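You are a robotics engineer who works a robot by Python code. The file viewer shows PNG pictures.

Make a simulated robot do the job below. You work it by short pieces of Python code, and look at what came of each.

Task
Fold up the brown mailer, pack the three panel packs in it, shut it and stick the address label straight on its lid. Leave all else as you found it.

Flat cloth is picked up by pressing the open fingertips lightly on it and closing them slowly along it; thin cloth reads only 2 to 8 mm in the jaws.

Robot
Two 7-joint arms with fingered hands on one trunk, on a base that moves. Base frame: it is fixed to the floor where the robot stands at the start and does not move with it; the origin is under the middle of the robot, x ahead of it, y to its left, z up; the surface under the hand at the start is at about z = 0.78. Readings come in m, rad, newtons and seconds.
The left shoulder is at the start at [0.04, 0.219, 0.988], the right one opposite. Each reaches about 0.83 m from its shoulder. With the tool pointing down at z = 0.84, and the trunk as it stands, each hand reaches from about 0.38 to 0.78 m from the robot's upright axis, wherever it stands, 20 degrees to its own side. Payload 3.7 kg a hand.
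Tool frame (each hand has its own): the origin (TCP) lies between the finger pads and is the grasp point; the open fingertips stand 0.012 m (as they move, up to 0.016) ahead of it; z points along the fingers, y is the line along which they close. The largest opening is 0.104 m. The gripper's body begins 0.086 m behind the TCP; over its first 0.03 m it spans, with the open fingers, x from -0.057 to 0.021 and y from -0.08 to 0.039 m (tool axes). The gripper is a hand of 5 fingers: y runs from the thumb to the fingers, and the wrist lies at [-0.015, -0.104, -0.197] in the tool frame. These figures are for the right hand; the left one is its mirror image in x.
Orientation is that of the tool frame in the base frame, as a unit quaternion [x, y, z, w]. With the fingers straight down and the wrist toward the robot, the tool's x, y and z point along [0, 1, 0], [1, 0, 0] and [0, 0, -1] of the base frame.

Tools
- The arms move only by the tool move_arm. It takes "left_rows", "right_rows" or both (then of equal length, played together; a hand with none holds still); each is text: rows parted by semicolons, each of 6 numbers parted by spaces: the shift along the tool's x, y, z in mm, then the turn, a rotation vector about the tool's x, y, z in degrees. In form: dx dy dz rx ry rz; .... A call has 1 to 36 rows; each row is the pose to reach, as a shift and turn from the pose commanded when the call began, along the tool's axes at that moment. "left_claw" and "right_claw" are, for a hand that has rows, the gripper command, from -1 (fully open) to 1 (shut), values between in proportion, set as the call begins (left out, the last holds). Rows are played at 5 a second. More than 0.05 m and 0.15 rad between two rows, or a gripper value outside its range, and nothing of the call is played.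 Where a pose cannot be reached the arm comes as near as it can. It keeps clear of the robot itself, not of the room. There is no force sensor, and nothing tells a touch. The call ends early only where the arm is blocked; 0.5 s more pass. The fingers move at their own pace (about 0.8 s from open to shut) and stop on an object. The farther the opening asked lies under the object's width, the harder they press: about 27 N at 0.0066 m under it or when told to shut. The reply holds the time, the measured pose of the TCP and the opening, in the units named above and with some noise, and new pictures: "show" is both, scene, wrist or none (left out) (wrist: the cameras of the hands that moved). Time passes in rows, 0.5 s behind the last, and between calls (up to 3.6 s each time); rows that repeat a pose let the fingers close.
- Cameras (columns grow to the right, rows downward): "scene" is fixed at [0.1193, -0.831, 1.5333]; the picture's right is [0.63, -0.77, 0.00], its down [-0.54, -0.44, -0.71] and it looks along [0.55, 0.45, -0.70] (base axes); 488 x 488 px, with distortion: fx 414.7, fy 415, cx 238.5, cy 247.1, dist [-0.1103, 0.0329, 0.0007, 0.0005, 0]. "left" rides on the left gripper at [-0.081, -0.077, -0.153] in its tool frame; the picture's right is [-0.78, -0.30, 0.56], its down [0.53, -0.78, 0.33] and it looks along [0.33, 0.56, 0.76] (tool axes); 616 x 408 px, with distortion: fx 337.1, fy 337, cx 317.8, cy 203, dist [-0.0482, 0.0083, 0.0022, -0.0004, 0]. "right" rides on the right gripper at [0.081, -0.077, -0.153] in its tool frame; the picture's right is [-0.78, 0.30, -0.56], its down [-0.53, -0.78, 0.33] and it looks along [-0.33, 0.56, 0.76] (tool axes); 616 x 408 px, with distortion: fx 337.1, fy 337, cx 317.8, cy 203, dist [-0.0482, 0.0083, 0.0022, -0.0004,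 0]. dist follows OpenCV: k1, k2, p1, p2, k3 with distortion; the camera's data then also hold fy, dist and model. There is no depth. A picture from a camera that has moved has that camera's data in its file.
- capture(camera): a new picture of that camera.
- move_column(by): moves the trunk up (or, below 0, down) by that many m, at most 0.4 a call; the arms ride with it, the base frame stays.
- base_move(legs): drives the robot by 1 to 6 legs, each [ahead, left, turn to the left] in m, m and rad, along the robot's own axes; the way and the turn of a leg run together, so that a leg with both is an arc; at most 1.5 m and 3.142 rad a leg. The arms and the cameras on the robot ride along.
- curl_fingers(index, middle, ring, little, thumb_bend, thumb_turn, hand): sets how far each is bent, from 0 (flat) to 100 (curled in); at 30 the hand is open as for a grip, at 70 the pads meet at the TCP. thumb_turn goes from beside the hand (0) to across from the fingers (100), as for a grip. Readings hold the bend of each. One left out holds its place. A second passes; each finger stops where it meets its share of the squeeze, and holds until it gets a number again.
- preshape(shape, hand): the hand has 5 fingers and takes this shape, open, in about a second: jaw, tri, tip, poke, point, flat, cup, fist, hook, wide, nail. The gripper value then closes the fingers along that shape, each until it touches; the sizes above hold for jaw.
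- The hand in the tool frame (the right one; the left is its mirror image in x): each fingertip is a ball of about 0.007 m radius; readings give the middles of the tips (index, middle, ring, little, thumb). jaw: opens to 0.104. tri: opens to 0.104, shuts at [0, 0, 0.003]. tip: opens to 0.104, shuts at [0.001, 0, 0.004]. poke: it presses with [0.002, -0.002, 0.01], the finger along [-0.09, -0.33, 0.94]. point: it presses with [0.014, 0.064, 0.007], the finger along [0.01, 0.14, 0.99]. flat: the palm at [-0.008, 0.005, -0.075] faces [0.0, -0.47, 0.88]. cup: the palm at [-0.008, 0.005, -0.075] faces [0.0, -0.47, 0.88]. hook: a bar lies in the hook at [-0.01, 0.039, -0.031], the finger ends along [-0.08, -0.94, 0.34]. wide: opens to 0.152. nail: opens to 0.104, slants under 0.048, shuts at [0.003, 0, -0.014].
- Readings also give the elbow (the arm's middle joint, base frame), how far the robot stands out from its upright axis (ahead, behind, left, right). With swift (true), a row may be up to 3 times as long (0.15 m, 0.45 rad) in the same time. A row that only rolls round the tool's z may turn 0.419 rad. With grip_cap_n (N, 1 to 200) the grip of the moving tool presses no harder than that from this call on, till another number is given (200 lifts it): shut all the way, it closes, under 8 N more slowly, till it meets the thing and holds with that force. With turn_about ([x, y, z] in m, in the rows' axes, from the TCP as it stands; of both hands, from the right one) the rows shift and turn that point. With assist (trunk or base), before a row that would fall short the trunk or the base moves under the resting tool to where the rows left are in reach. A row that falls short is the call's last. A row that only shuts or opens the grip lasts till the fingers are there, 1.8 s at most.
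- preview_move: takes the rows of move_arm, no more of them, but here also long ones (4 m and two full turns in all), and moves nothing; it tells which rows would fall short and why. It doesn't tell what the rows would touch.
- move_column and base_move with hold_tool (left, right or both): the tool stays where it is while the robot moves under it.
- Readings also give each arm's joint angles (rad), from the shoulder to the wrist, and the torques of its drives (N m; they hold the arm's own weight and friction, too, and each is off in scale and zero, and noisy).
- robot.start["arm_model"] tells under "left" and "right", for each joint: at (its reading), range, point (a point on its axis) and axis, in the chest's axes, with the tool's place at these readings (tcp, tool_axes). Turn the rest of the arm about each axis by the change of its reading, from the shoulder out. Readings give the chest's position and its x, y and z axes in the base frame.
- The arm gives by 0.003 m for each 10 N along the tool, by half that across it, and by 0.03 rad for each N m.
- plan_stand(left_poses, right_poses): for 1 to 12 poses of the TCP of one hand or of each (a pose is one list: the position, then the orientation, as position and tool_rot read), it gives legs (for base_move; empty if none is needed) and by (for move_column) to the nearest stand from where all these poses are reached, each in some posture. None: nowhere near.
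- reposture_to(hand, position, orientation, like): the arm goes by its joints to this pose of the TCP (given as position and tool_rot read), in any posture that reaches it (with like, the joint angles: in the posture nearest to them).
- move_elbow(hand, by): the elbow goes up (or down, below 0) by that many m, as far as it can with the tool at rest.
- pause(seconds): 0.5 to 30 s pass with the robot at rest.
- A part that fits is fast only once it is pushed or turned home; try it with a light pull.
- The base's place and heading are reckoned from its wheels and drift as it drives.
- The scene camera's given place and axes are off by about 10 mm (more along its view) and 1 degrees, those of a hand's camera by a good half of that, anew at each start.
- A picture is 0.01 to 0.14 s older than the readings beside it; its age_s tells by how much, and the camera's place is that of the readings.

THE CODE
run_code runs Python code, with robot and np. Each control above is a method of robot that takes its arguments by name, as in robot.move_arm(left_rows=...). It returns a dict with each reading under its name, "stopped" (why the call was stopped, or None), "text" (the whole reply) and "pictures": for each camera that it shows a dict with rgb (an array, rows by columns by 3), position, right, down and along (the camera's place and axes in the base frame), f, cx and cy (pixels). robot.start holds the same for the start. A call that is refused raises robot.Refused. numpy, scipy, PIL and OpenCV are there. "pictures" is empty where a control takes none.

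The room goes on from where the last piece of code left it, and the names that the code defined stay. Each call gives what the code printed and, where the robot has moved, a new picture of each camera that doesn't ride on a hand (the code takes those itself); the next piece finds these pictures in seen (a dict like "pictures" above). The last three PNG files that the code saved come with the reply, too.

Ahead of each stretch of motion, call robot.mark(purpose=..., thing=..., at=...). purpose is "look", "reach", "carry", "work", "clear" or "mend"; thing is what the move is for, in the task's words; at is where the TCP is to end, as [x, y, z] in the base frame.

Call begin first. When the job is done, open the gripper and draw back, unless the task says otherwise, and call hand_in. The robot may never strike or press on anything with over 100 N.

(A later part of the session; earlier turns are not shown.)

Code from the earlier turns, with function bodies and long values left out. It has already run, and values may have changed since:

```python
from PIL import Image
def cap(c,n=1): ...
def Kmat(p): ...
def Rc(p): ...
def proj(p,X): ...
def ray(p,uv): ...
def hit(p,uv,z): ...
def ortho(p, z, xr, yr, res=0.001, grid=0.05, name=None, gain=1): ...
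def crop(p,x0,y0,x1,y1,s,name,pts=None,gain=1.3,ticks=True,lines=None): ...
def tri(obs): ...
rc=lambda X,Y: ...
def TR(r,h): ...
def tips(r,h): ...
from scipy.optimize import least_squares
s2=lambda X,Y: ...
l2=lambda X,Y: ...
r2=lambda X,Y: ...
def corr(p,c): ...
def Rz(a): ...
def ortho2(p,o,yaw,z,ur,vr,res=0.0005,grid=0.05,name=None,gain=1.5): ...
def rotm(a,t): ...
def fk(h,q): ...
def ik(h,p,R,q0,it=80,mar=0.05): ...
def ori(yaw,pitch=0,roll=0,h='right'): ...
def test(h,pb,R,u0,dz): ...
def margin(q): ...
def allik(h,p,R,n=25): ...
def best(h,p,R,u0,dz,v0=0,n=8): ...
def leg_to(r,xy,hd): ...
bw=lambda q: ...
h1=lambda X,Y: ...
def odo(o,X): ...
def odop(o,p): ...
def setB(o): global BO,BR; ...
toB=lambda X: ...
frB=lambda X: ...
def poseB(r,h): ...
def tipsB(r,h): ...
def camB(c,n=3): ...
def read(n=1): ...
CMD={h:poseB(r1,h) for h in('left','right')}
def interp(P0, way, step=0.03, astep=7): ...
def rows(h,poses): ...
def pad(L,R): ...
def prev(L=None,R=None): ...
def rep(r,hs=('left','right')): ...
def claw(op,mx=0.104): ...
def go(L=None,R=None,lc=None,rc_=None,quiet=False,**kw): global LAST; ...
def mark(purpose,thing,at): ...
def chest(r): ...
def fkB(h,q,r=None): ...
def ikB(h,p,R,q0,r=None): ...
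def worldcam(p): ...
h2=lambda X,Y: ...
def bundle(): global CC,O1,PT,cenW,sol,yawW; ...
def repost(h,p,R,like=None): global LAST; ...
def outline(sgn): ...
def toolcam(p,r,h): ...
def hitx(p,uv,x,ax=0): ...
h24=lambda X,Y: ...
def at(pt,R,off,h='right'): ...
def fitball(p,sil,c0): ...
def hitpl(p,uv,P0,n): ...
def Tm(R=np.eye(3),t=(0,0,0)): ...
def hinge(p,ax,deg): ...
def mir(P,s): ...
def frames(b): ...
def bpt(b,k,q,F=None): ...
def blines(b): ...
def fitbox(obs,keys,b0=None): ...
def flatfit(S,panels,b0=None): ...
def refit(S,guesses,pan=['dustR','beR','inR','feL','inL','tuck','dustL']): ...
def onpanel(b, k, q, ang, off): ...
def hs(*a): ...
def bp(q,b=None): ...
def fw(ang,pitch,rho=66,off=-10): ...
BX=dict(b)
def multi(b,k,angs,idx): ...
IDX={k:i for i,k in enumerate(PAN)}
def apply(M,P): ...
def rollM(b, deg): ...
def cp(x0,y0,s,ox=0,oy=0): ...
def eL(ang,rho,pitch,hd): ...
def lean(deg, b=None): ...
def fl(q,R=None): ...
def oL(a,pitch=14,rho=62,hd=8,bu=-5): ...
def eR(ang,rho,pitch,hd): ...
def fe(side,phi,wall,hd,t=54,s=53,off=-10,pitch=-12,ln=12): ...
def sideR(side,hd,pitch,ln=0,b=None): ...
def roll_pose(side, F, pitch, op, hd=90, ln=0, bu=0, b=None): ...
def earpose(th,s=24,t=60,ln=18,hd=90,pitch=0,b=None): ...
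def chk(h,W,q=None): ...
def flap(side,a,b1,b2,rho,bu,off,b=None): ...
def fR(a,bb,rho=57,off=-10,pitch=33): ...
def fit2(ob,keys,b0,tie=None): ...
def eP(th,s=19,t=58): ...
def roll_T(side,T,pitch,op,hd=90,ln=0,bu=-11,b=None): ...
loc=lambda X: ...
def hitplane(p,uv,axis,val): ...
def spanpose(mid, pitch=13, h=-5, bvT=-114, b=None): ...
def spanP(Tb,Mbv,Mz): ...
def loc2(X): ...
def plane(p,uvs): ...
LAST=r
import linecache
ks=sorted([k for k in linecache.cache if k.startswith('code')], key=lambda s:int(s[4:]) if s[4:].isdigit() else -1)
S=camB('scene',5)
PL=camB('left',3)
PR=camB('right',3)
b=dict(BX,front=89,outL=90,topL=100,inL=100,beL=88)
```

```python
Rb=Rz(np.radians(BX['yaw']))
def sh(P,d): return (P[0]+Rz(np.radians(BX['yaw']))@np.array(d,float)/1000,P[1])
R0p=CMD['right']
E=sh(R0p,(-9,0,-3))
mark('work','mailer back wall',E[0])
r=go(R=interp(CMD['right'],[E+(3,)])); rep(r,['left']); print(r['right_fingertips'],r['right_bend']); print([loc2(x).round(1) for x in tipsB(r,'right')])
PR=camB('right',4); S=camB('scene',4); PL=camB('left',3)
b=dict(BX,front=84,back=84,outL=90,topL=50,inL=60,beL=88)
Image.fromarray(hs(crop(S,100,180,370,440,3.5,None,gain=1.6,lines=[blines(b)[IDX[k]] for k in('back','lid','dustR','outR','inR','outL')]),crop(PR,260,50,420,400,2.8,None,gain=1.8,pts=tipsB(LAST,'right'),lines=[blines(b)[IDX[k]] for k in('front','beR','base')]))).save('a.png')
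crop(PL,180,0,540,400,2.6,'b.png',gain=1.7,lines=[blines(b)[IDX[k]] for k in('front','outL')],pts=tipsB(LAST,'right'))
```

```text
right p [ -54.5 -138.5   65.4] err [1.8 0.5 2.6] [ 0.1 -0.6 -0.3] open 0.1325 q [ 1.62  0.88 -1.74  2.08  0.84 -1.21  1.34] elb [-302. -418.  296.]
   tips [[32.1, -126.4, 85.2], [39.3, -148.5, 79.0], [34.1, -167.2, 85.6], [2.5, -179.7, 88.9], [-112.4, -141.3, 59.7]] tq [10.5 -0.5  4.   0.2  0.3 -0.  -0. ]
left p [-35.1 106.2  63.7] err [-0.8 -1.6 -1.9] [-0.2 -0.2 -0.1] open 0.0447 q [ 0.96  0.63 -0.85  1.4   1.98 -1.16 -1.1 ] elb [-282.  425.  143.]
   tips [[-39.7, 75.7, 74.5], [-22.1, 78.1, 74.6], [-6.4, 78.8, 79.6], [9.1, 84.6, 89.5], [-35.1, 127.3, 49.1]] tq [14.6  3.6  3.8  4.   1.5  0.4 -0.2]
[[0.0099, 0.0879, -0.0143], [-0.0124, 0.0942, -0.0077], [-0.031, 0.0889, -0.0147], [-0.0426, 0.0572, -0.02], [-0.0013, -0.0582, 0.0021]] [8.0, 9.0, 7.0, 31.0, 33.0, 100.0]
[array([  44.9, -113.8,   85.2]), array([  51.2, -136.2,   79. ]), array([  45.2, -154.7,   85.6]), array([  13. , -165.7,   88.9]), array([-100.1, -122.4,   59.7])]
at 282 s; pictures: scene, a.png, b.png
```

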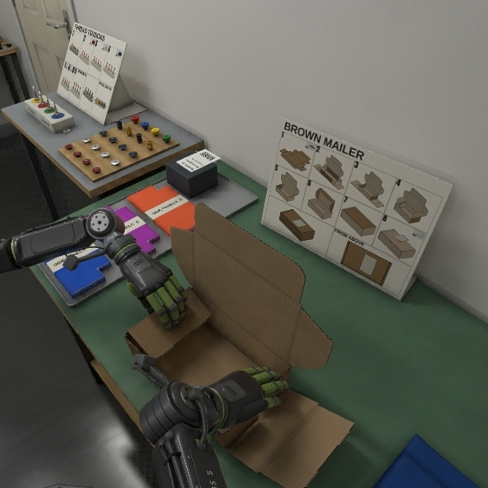

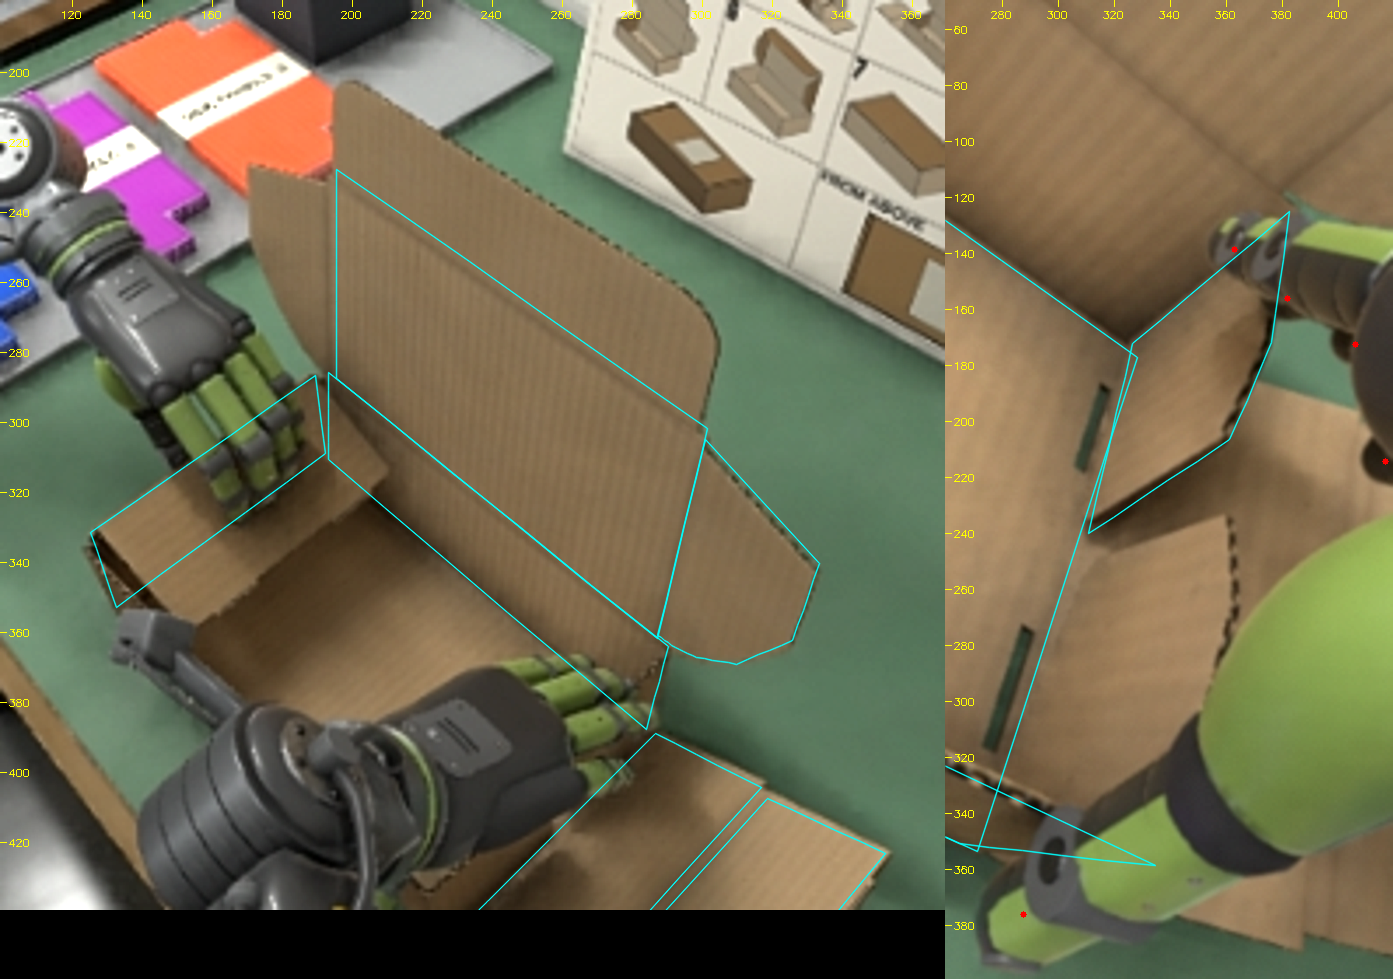

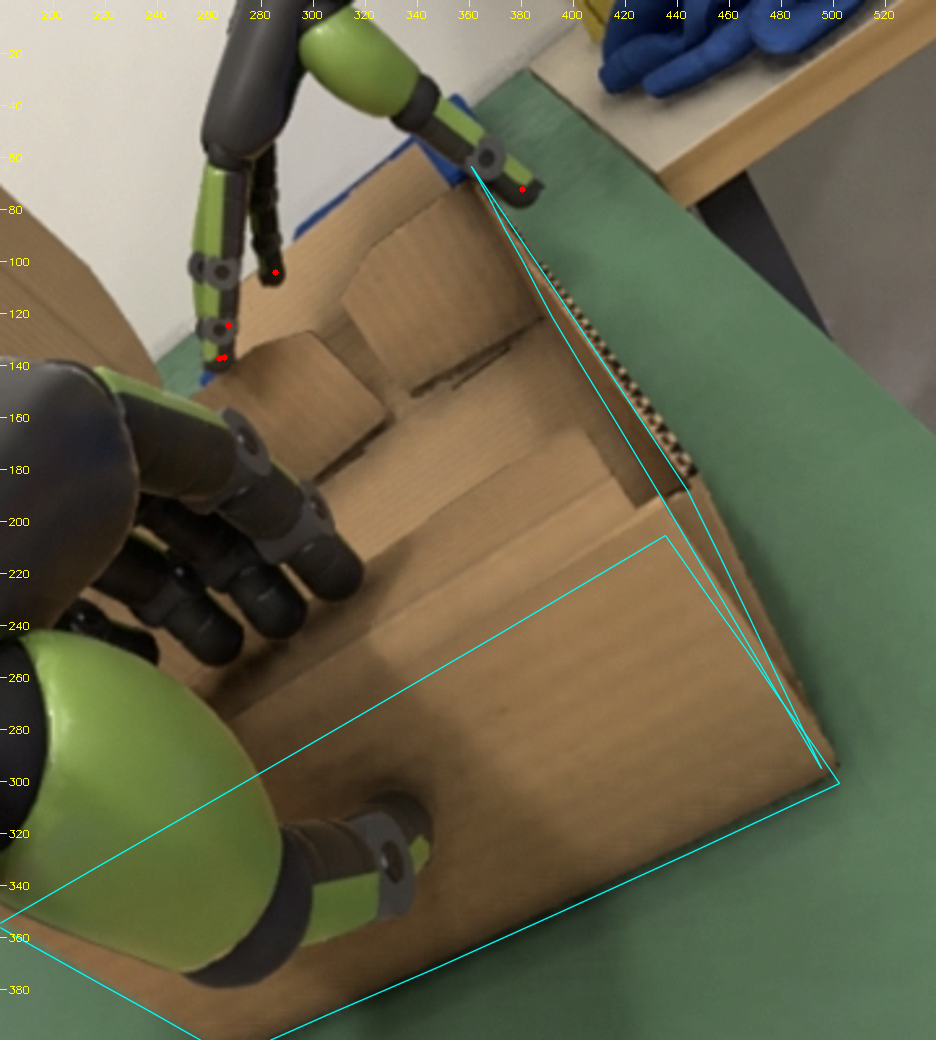

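```python
oT=np.array([-0.0013,-0.0582,0.0021]); oM=np.array([-0.0124,0.0942,-0.0077])
P0=CMD['right']; F0=loc2(P0[0]+P0[1]@oM); T0=loc2(P0[0]+P0[1]@oT); print(F0.round(1),T0.round(1))
def spanF(Fb,Tu,Tz,roll=0):
    def f(x):
        R=ori(BX['yaw']+x[0],x[1],roll); p=bp(Fb)-R@oM; t=loc2(p+R@oT); return [t[0]-Tu,t[2]-Tz]
    s=least_squares(f,[-15,8]); R=ori(BX['yaw']+s.x[0],s.x[1],roll); p=bp(Fb)-R@oM; print(s.x.round(1),loc2(p+R@oT).round(1)); return (p,R)
E=spanF(F0+(-4,0,-1.2),T0[0]+5,T0[2]-2)
Rp=interp(CMD['right'],[E+(5,)])
chk('right',Rp); prev(R=Rp)
print(robot.start['arm_model']['right'])
```

```text
[  49.6 -136.2   75.4] [-101.9 -123.    57.8]
[-16.1   3.3] [-96.9 -83.4  55.8]
[ -56. -134.   63.] [ 1.61  0.85 -1.73  2.07  0.84 -1.26  1.39] e 0.0000 m 0.44 elb [-292. -411.  293.]
[ -56. -129.   62.] [ 1.61  0.82 -1.73  2.07  0.83 -1.31  1.46] e 0.0000 m 0.45 elb [-284. -403.  292.]
[ -55. -124.   62.] [ 1.61  0.78 -1.73  2.06  0.83 -1.36  1.52] e 0.0000 m 0.45 elb [-277. -395.  292.]
[ -55. -119.   62.] [ 1.6   0.75 -1.73  2.05  0.82 -1.41  1.58] e 0.0000 m 0.46 elb [-269. -387.  291.]
[ -54. -115.   61.] [ 1.6   0.71 -1.72  2.04  0.82 -1.46  1.64] e 0.0000 m 0.48 elb [-262. -378.  291.]
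every row is in reach
right fingertips at the last pose, as now bent (base frame): [[0.45, -0.617, 0.863], [0.448, -0.64, 0.857], [0.436, -0.656, 0.864], [0.402, -0.655, 0.867], [0.311, -0.573, 0.839]]
{'at': [0.14067, 2.11796, 0.4482, 1.80554, 2.01097, -1.35438, 0.44192], 'range': [[-1.15192, 2.96706], [-0.40143, 2.56563], [-2.56563, 2.56563], [0.03491, 2.51327], [-2.86234, 2.86234], [-2.00713, 2.00713], [-3.00197, 3.00197]], 'point': [[0.039, -0.1487, 0.0009], [0.039, -0.2172, 0.001], [0.032, -0.2984, 0.0502], [0.0325, -0.4833, 0.1748], [0.1131, -0.4596, 0.2208], [0.2792, -0.3763, 0.2924], [0.3123, -0.3764, 0.2485]], 'axis': [[0.0, -1.0, 0.0019], [-0.99, -0.0003, -0.1412], [-0.0735, -0.853, 0.5167], [-0.5376, 0.4703, 0.6999], [0.834, 0.4186, 0.3594], [0.3412, -0.9033, 0.2603], [0.6026, -0.0024, -0.7981]], 'slides': [False, False, False, False, False, False, False], 'tcp': [0.3838, -0.3618, 0.0952], 'tool_axes': [[0.0001, 1.0, -0.0029], [1.0, -0.0001, 0.0009], [0.0009, -0.0029, -1.0]]}
at 282 s; pictures: scene
```

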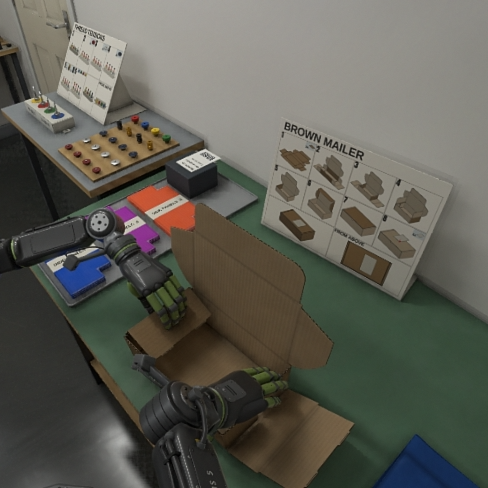

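```python
mark('work','mailer front and back walls',E[0])
r=go(R=Rp); rep(r,['left']); print(r['right_fingertips'],r['right_bend']); print([loc2(x).round(1) for x in tipsB(r,'right')])
PR=camB('right',4); S=camB('scene',4); PL=camB('left',3)
b=dict(BX,front=87,back=87,outL=90,topL=50,inL=60,beL=88)
Image.fromarray(hs(crop(S,100,180,370,440,3.5,None,gain=1.6,lines=[blines(b)[IDX[k]] for k in('back','lid','dustR','outR','inR','outL')]),crop(PR,240,50,420,400,2.8,None,gain=1.8,pts=tipsB(LAST,'right'),lines=[blines(b)[IDX[k]] for k in('front','beR','base')]))).save('a.png')
crop(PL,180,0,540,400,2.6,'b.png',gain=1.7,lines=[blines(b)[IDX[k]] for k in('front','outL')],pts=tipsB(LAST,'right'))
```

```text
right p [ -52.5 -114.    61.8] err [1.8 0.6 0.7] [ 0.1 -0.5 -0. ] open 0.133 q [ 1.59  0.71 -1.71  2.04  0.81 -1.47  1.65] elb [-264. -381.  289.]
   tips [[34.1, -124.9, 81.9], [36.1, -147.4, 76.2], [25.4, -164.9, 82.2], [-8.4, -168.7, 85.4], [-111.3, -102.0, 57.4]] tq [11.3 -0.8  4.5  0.   0.1  0.   0.1]
left p [-35.  106.5  63.5] err [-0.7 -1.3 -2.1] [-0.2 -0.2 -0.1] open 0.0451 q [ 0.96  0.63 -0.85  1.4   1.98 -1.16 -1.09] elb [-282.  425.  143.]
   tips [[-39.9, 76.7, 75.6], [-22.0, 77.4, 75.3], [-6.4, 79.1, 79.4], [9.2, 84.9, 89.3], [-35.1, 127.6, 48.9]] tq [14.6  2.9  3.9  4.3  1.5  0.5 -0.1]
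[[0.0099, 0.0879, -0.0143], [-0.0115, 0.0947, -0.0082], [-0.031, 0.0889, -0.0147], [-0.0426, 0.0572, -0.02], [-0.0022, -0.0601, 0.0005]] [8.0, 9.0, 7.0, 31.0, 33.0, 100.0]
[array([  47. , -112.4,   81.9]), array([  48. , -135. ,   76.2]), array([  36.6, -152. ,   82.2]), array([   2.6, -154.3,   85.4]), array([-97.2, -83.2,  57.4])]
at 283 s; pictures: scene, a.png, b.png
```

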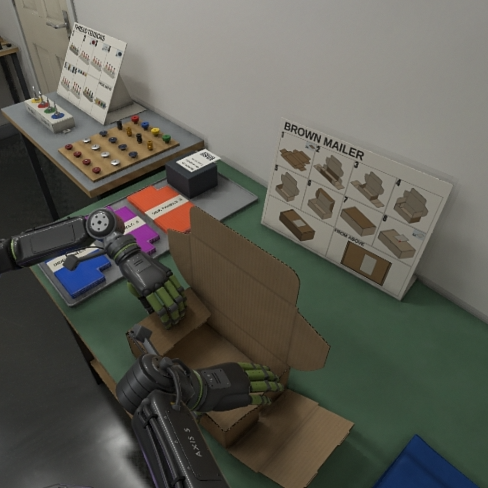

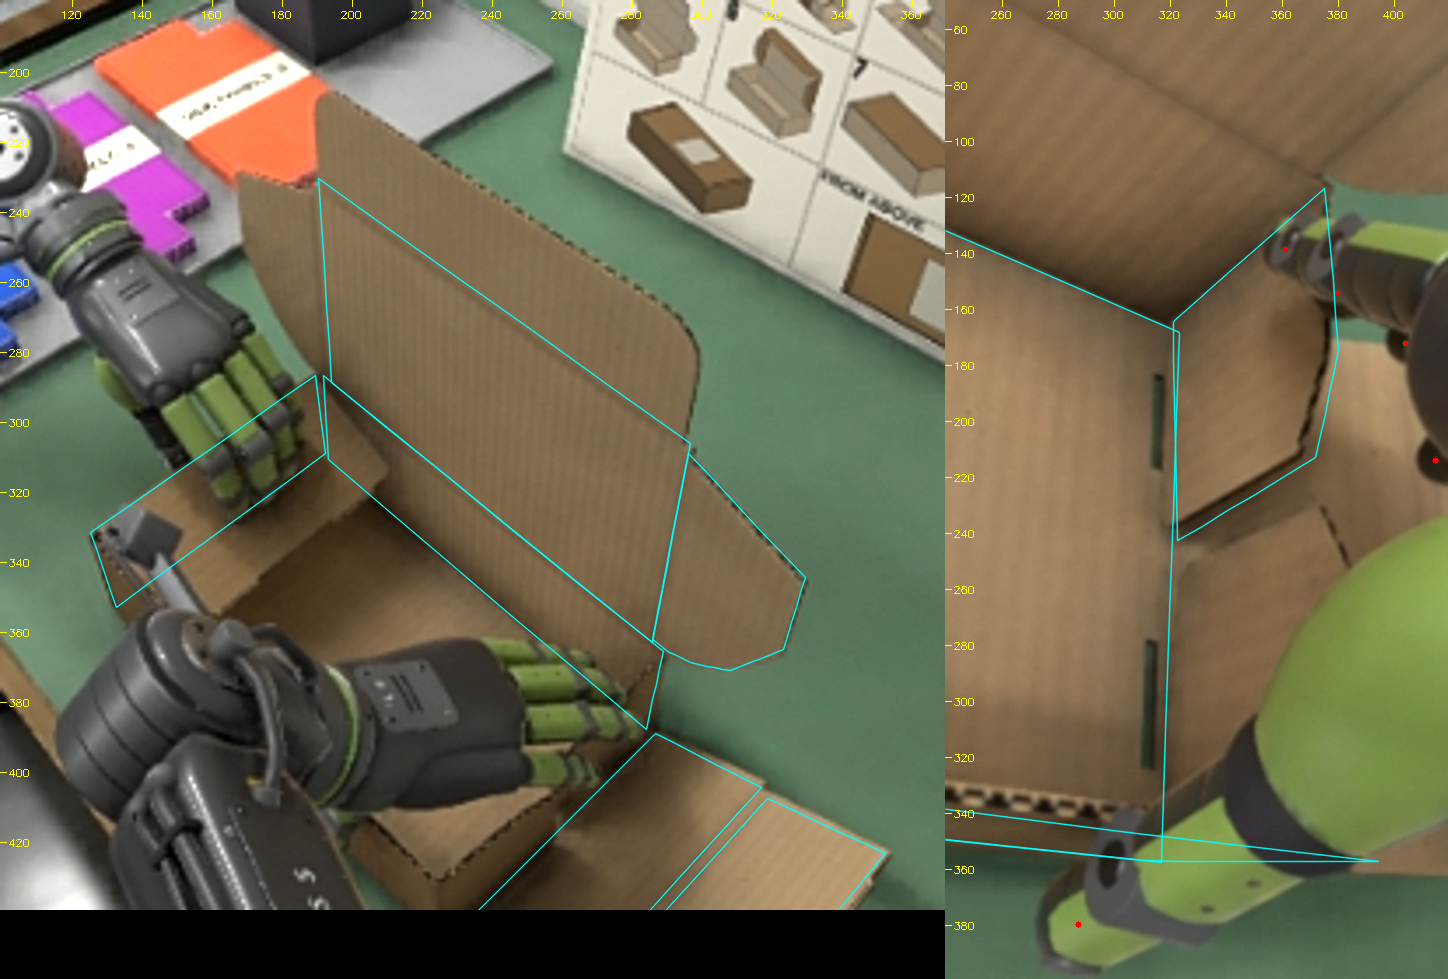

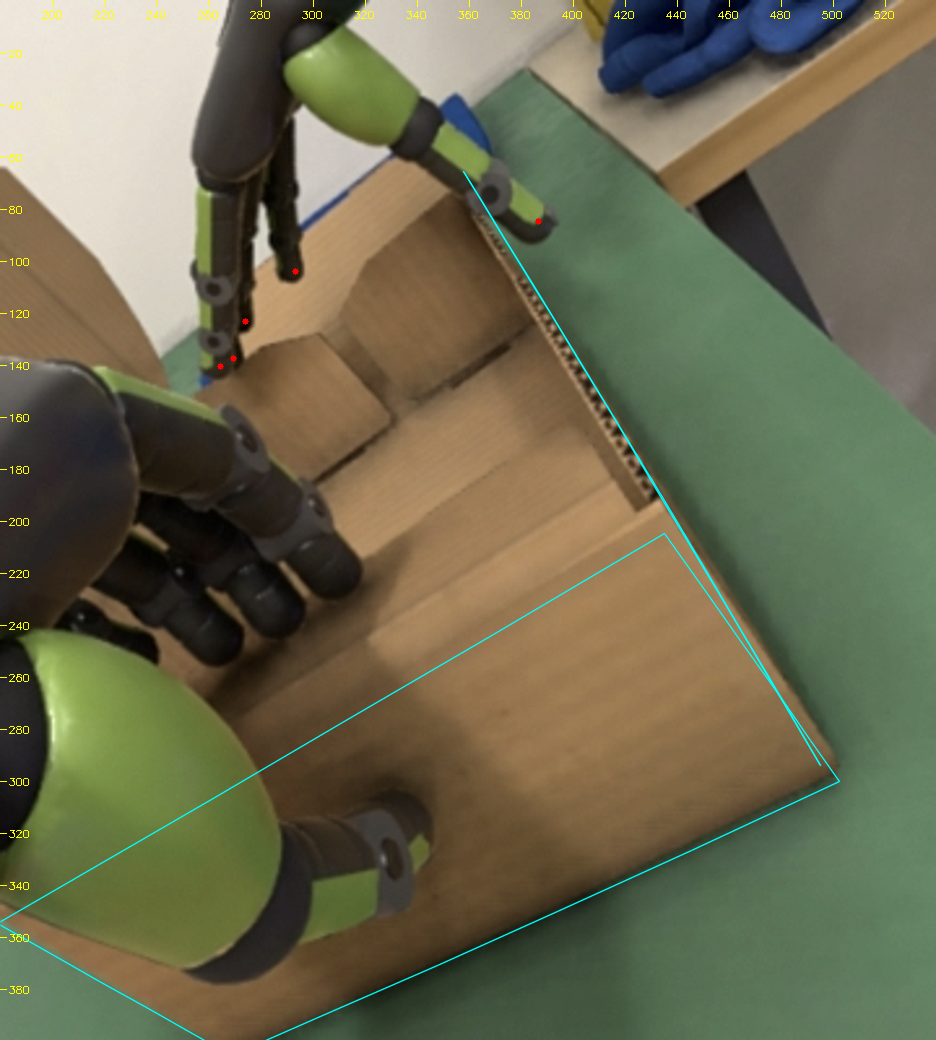

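```python
W1=roll_T('L',(150,44),8,0.05,90); W2=roll_T('L',(151,38),0,0.036,90); W3=roll_T('L',(149,38),0,0.022,90)
q=chk('left',[W1,W2,W3])
mark('work','mailer left side wall',W3[0])
def zerr(r,h): return (poseB(r,h)[0]-CMD[h][0])*1000
r=go(L=interp(CMD['left'],[W1+(4,)])); print([loc2(x).round(1) for x in tipsB(r,'left')])
if zerr(r,'left')[2]<3.5:
    r=go(L=interp(CMD['left'],[W2+(2,)]),lc=claw(0.036)); print([loc2(x).round(1) for x in tipsB(r,'left')])
    if zerr(r,'left')[2]<3.5:
        r=go(L=interp(CMD['left'],[W3+(1,)]),lc=claw(0.022)); print([loc2(x).round(1) for x in tipsB(r,'left')])
print(r['text'][:600])
PR=camB('right',4); S=camB('scene',4); PL=camB('left',3)
Image.fromarray(hs(crop(S,100,240,300,440,4,None,gain=1.6),crop(PR,0,0,300,400,2.5,None,gain=2))).save('a.png')
crop(PL,140,0,600,408,2.4,'b.png',gain=1.7)
```

```text
[-34. 104.  52.] [ 1.15  0.58 -1.05  1.43  1.74 -1.23 -0.85] e 0.0000 m 0.78 elb [-253.  412.  180.]
[-34. 111.  41.] [ 1.2   0.55 -1.12  1.42  1.66 -1.28 -0.78] e 0.0000 m 0.72 elb [-244.  404.  192.]
[-35. 116.  41.] [ 1.2   0.56 -1.12  1.42  1.67 -1.29 -0.79] e 0.0000 m 0.72 elb [-246.  407.  192.]
left p [-32.2 103.3  52.1] err [ 1.9 -0.2  0.2] [ 0.1 -0.1 -0.1] open 0.0468 q [ 1.13  0.57 -1.03  1.43  1.73 -1.24 -0.85] elb [-256.  411.  179.]
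   tips [[-36.9, 71.2, 53.7], [-19.6, 71.5, 53.6], [-3.3, 72.4, 57.7], [12.3, 74.7, 68.7], [-33.5, 129.1, 46.4]] tq [13.4  1.   2.8  3.2  0.8  0.4 -0.1]
[array([-15.3,  86.6,  53.7]), array([ 2. , 86.2, 53.6]), array([18.3, 86.3, 57.7]), array([34.1, 87.9, 68.7]), array([ -9.3, 144.3,  46.4])]
left p [-33.6 110.6  39.1] err [ 0.8 -0.1 -2.4] [ 0.  -0.1  0.1] open 0.0314 q [ 1.18  0.55 -1.09  1.42  1.64 -1.3  -0.78] elb [-248.  403.  187.]
   tips [[-39.1, 86.4, 35.9], [-21.3, 86.1, 36.4], [-4.3, 87.9, 39.9], [9.4, 87.2, 51.4], [-35.5, 127.1, 37.1]] tq [16.1  0.7  4.4  3.6  1.2  0.7 -0.1]
[array([-16.7, 101.9,  35.9]), array([  1. , 100.8,  36.4]), array([ 18.1, 101.9,  39.9]), array([ 31.7, 100.5,  51.4]), array([-11.4, 142.4,  37.1])]
left p [-34.1 115.3  38.5] err [ 0.5 -0.4 -3. ] [-0.1 -0.4 -0. ] open 0.0258 q [ 1.18  0.56 -1.09  1.42  1.64 -1.3  -0.79] elb [-250.  408.  186.]
   tips [[-39.0, 95.7, 35.6], [-22.3, 95.7, 35.2], [-6.0, 96.5, 37.9], [8.5, 96.2, 50.6], [-36.5, 126.2, 37.1]] tq [15.9  0.5  4.3  3.2  1.2  0.7 -0.1]
[array([-16.3, 111.2,  35.6]), array([  0.4, 110.4,  35.2]), array([ 16.8, 110.5,  37.9]), array([ 31.2, 109.5,  50.6]), array([-12.4, 141.5,  37.1])]
t: 286.4
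left_position: [0.4181, -0.369, 0.8229]
left_tool_rot: [0.999, -0.047, 0.003, 0.001]
left_opening: 0.0258
left_shape: jaw
left_bend: [61.0, 61.0, 61.0, 61.0, 64.0, 100.0]
left_fingertips: [[-0.0058, 0.0193, 0.0029], [0.0109, 0.0201, 0.0034], [0.0273, 0.02, 0.0008], [0.0418, 0.021, -0.0118], [-0.0019, -0.011, 0.0014]]
left_joint angles: [1.175, 0.56, -1.086, 1.424, 1.642, -1.299, -0.791]
left_joint torques: [15.88, 0.5, 4.34, 3.2, 1.25, 0.67, -0.09]
left_elbow: [0.2448, -0.0499, 0.9708]
right_position: [0.3681, -0.5936, 0.8464]
right_tool_rot: [0.827, 0.561, 0.021, 0.03]
right_opening:
at 287 s; pictures: scene, a.png, b.png
```

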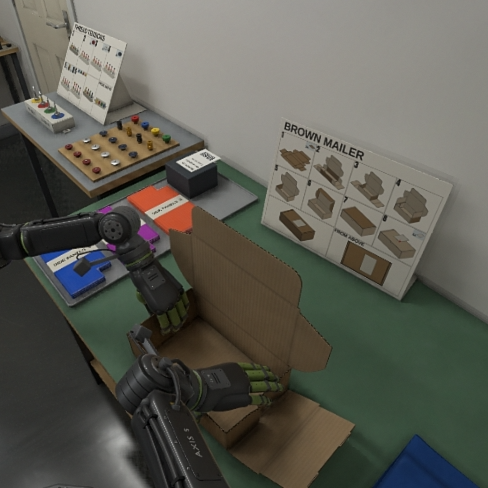

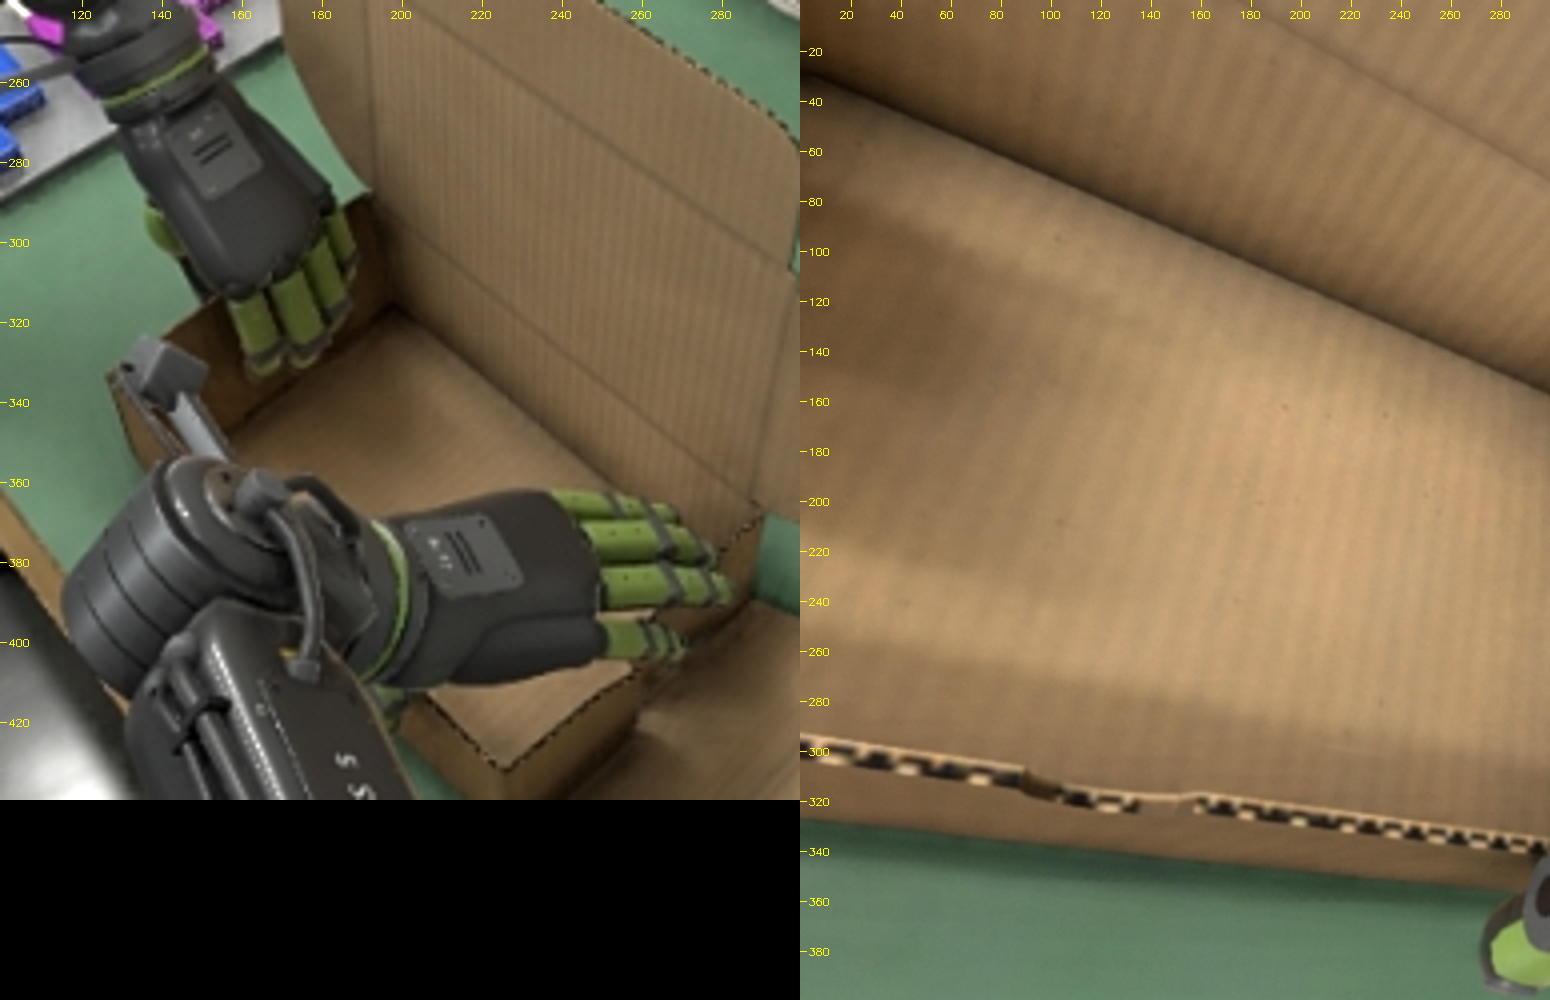

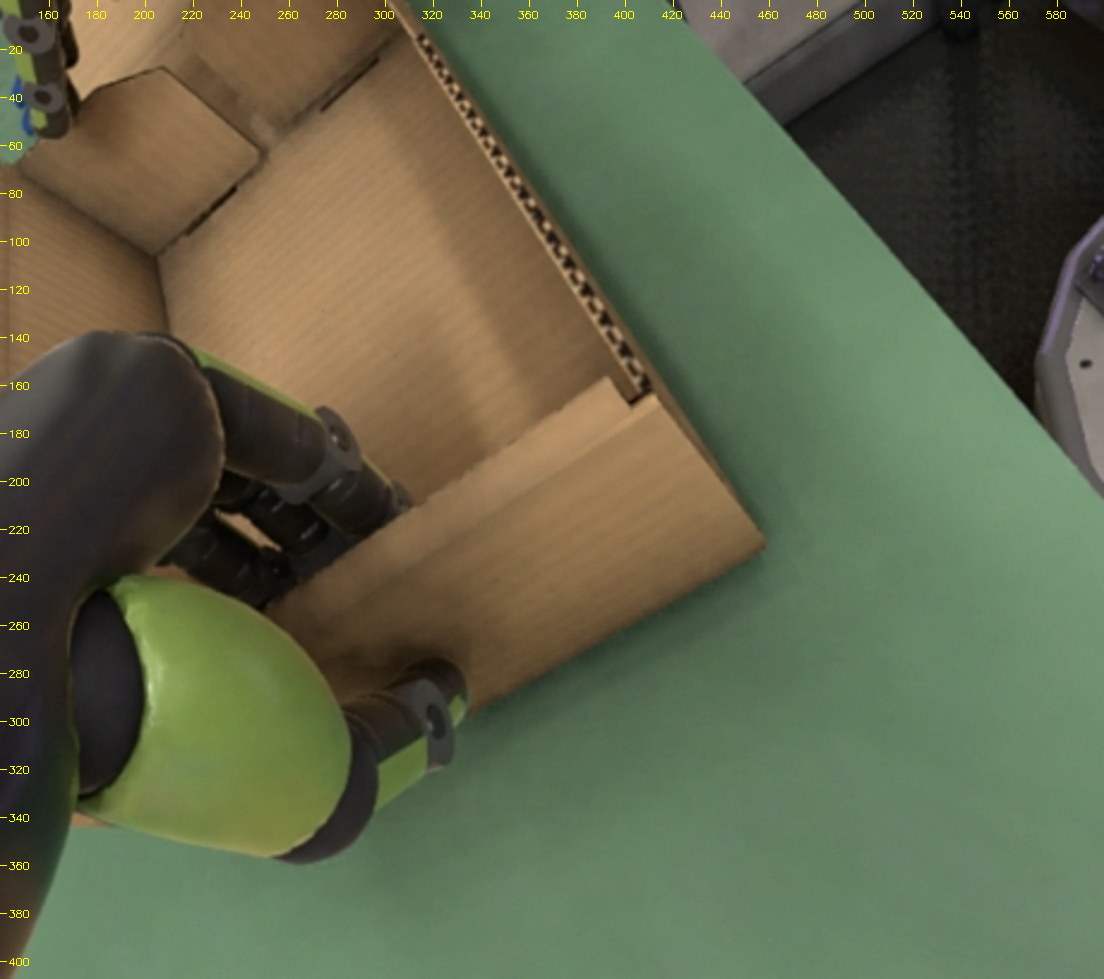

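```python
RL=sideR('L',90,0)
W4=(bp((-11,130,41.5)),RL); W5=(bp((-11,130,34)),RL)
r=go(L=[W4,W4],lc=1); print([loc2(x).round(1) for x in tipsB(r,'left')]); print(r['text'][-300:])
r=go(L=interp(W4,[W5+(2,)])); print([loc2(x).round(1) for x in tipsB(r,'left')]); print([k for k in r.keys()])
PR=camB('right',4); S=camB('scene',8); PL=camB('left',3)
crop(S,110,260,240,390,8,'a.png',gain=2.2)
crop(PL,140,0,600,408,2.4,'b.png',gain=1.7)
```

```text
left p [-34.3 114.9  38.9] err [ 0.3  0.1 -2.6] [ 0.  -0.3 -0. ] open 0.0178 q [ 1.18  0.56 -1.09  1.43  1.64 -1.3  -0.79] elb [-247.  407.  188.]
   tips [[-40.3, 98.0, 35.3], [-22.1, 98.7, 36.4], [-6.3, 99.8, 39.6], [10.0, 101.5, 51.0], [-36.1, 122.6, 37.5]] tq [15.8 -0.3  4.5  2.8  1.3  0.6 -0.1]
[array([-17.5, 113.5,  35.3]), array([  0.7, 113.4,  36.4]), array([ 16.6, 113.8,  39.6]), array([ 32.9, 114.8,  51. ]), array([-12.2, 137.9,  37.5])]
t the tool's z of: [2.094, -3.665]
trunk travel left (down, up): [-0.307, 0.165]
robot x, y, heading: [-0.1049, -0.3769, -0.144]
stands out: [0.599, 0.395, 0.451, 0.476]
chest position: [-0.1046, -0.3785, 1.0693]
chest axes: [[0.9892, -0.1468, -0.0017], [0.1468, 0.9892, -0.0003], [0.0018, 0.0, 1.0]]
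left p [-32.8 114.6  35.8] err [ 1.8 -0.2  1.8] [ 0.  -0.2 -0. ] open 0.0178 q [ 1.17  0.55 -1.09  1.42  1.64 -1.3  -0.8 ] elb [-249.  402.  184.]
   tips [[-38.9, 99.2, 32.7], [-22.2, 98.8, 34.8], [-4.8, 99.5, 36.5], [11.5, 101.2, 47.8], [-34.6, 122.3, 34.4]] tq [13.2 -0.9  2.4  1.9  0.7  0.6 -0.2]
[array([-16. , 114.7,  32.7]), array([  0.7, 113.6,  34.8]), array([ 18.1, 113.4,  36.5]), array([ 34.4, 114.4,  47.8]), array([-10.7, 137.6,  34.4])]
['stopped', 'text', 't', 'left_position', 'left_tool_rot', 'left_opening', 'left_shape', 'left_bend', 'left_fingertips', 'left_joint angles', 'left_joint torques', 'left_elbow', 'right_position', 'right_tool_rot', 'right_opening', 'right_shape', 'right_bend', 'right_fingertips', 'right_joint angles', 'right_joint torques', 'right_elbow', "left joints allow a turn about the tool's z of", 'trunk travel left (down, up)', 'robot x, y, heading', 'stands out', 'chest position', 'chest axes', 'pictures']
at 289 s; pictures: scene, a.png, b.png
```

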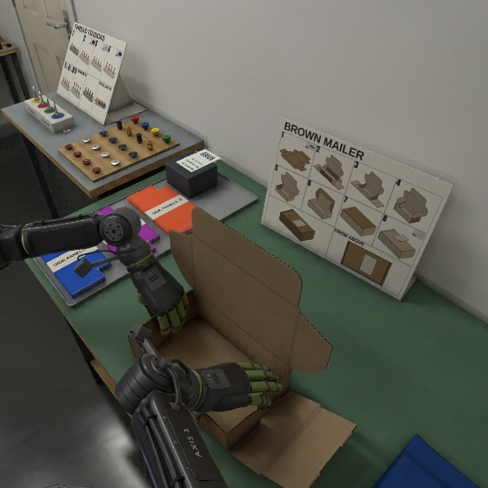

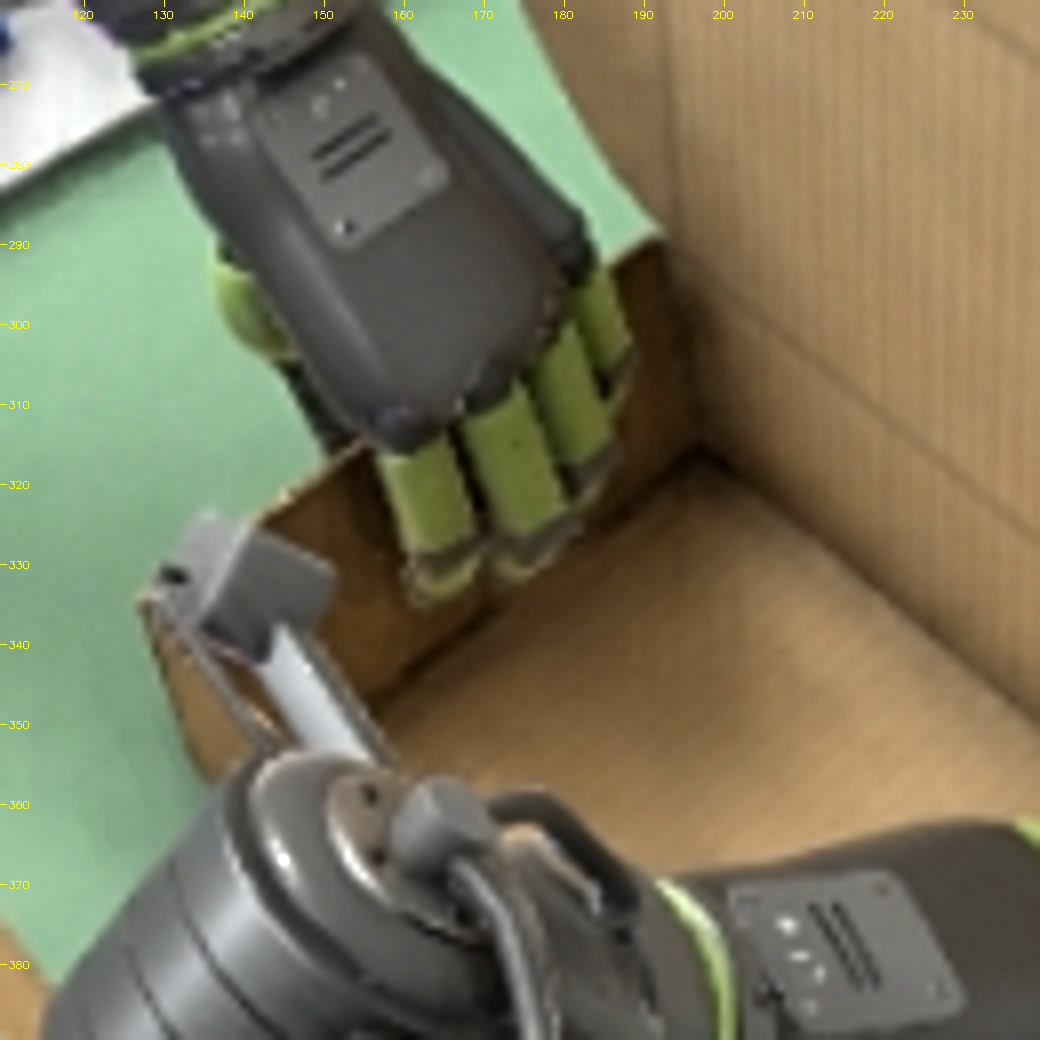

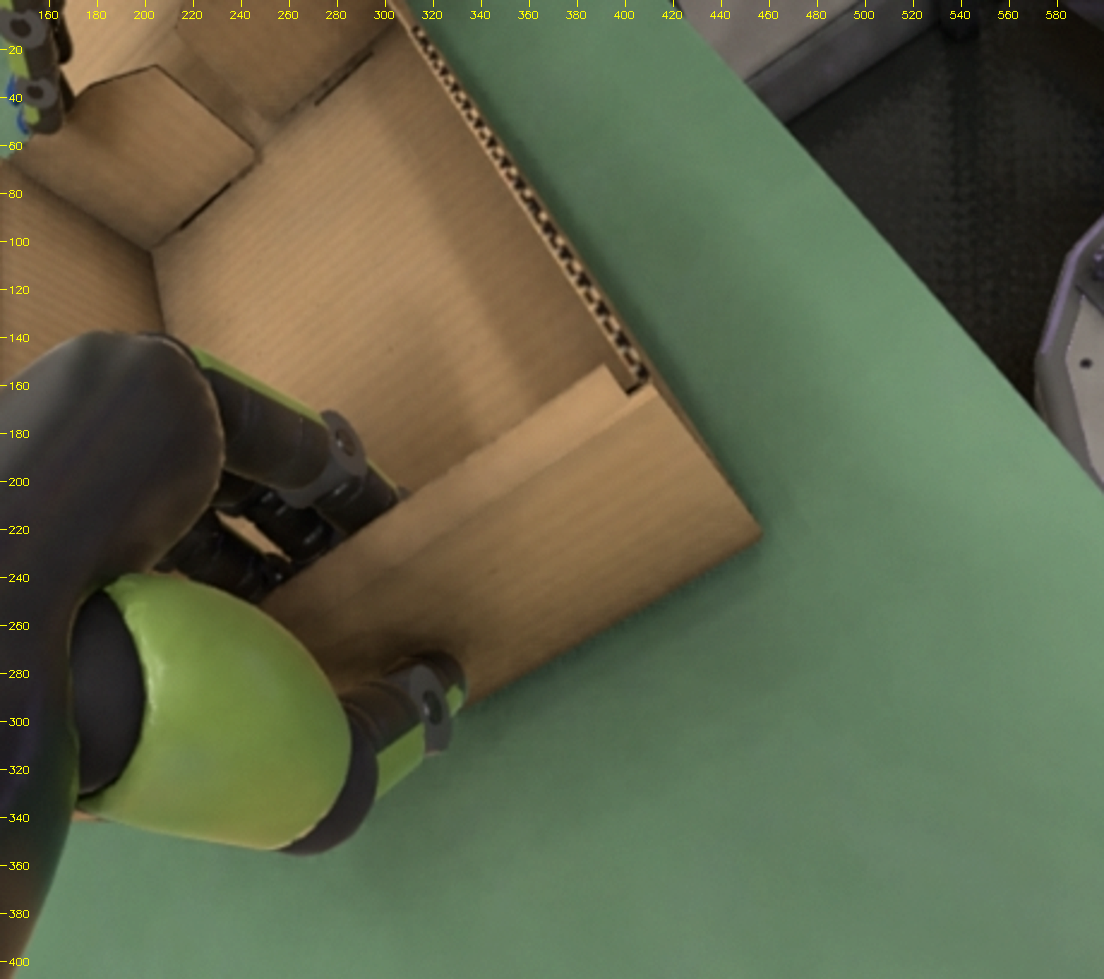

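```python
print(r['text'])
lb=cp(140,0,2.4)
ob=[(PL,'outL',(-82,139,-3),lb(762,532)),(PL,'outL',(-82,215,-3),lb(653,388)),(PL,'base',(60,-131.3),lb(181,228)),(PL,'base',(26.3,-131.3),lb(230,184)),(PL,'base',(-26.3,-131.3),lb(316,105)),(PL,'base',(-60,-131.3),lb(372,54)),(PL,'base',(80.5,-133),lb(152,248))]
ob=[(p,k,q if len(q)==3 else (*q,0),uv) for p,k,q,uv in ob]
b=fit2(ob,['u','v','yaw','outL'],dict(BX,outL=90,topL=90,inL=90,front=88,back=87))
for uv in (lb(762,532),): print(loc2(hit(PL,[uv],-0.003)[0]))
for uv in (lb(653,388),lb(605,366),lb(628,393)): print(loc2(hit(PL,[uv],0.078)[0]))
print(loc2(hit(S,[(197.2,316)],0)[0]))
b=dict(BX,outL=90,topL=90,inL=90,front=88,back=87,beL=90,feL=90)
crop(S,100,180,370,460,4,'a.png',gain=1.8,lines=[blines(b)[IDX[k]] for k in('back','lid','dustR','outR','inR','outL','inL','base','front')])
```

```text
t: 288.7
left_position: [0.4193, -0.3699, 0.8202]
left_tool_rot: [0.999, -0.047, 0.002, 0.0]
left_opening: 0.0178
left_shape: jaw
left_bend: [64.0, 64.0, 64.0, 65.0, 66.0, 100.0]
left_fingertips: [[-0.0068, 0.0151, 0.0031], [0.0099, 0.0162, 0.0011], [0.0273, 0.0163, -0.0005], [0.0437, 0.0153, -0.0118], [-0.0015, -0.0078, 0.0014]]
left_joint angles: [1.171, 0.553, -1.087, 1.415, 1.641, -1.299, -0.798]
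left_joint torques: [13.21, -0.86, 2.4, 1.94, 0.67, 0.59, -0.15]
left_elbow: [0.2447, -0.0551, 0.9685]
right_position: [0.3678, -0.5936, 0.8463]
right_tool_rot: [0.827, 0.561, 0.02, 0.029]
right_opening: 0.1324
right_shape: fingers
right_bend: [8.0, 9.0, 7.0, 31.0, 33.0, 100.0]
right_fingertips: [[0.0099, 0.0879, -0.0143], [-0.0119, 0.0927, -0.0073], [-0.031, 0.0889, -0.0147], [-0.0426, 0.0572, -0.02], [-0.0019, -0.0588, 0.0024]]
right_joint angles: [1.593, 0.707, -1.71, 2.042, 0.808, -1.475, 1.648]
right_joint torques: [11.29, -1.03, 4.37, -0.12, 0.12, 0.18, 0.01]
right_elbow: [0.1221, -0.8286, 1.0735]
left joints allow a turn about the tool's z of: [2.094, -3.665]
trunk travel left (down, up): [-0.307, 0.165]
robot x, y, heading: [-0.1049, -0.3768, -0.144]
stands out: [0.599, 0.395, 0.45, 0.476]
chest position: [-0.1061, -0.3779, 1.0692]
chest axes: [[0.9892, -0.1466, -0.0009], [0.1466, 0.9892, -0.0005], [0.001, 0.0003, 1.0]]
{'u': -16.4, 'v': -24.7, 'yaw': 3.3, 'outL': 91.5} res [1.0, 1.4, 0.0, -0.0, -1.0, -1.1, -0.7, -2.3, -1.5, -1.9, -0.7, -2.8, -1.2, 1.0]
[-82.829 128.609  -3.   ]
[-83.051 130.034  78.   ]
[-78.536 121.502  78.   ]
[-79.434 128.288  78.   ]
[ 76.629 116.293   0.   ]
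at 289 s; pictures: a.png
```

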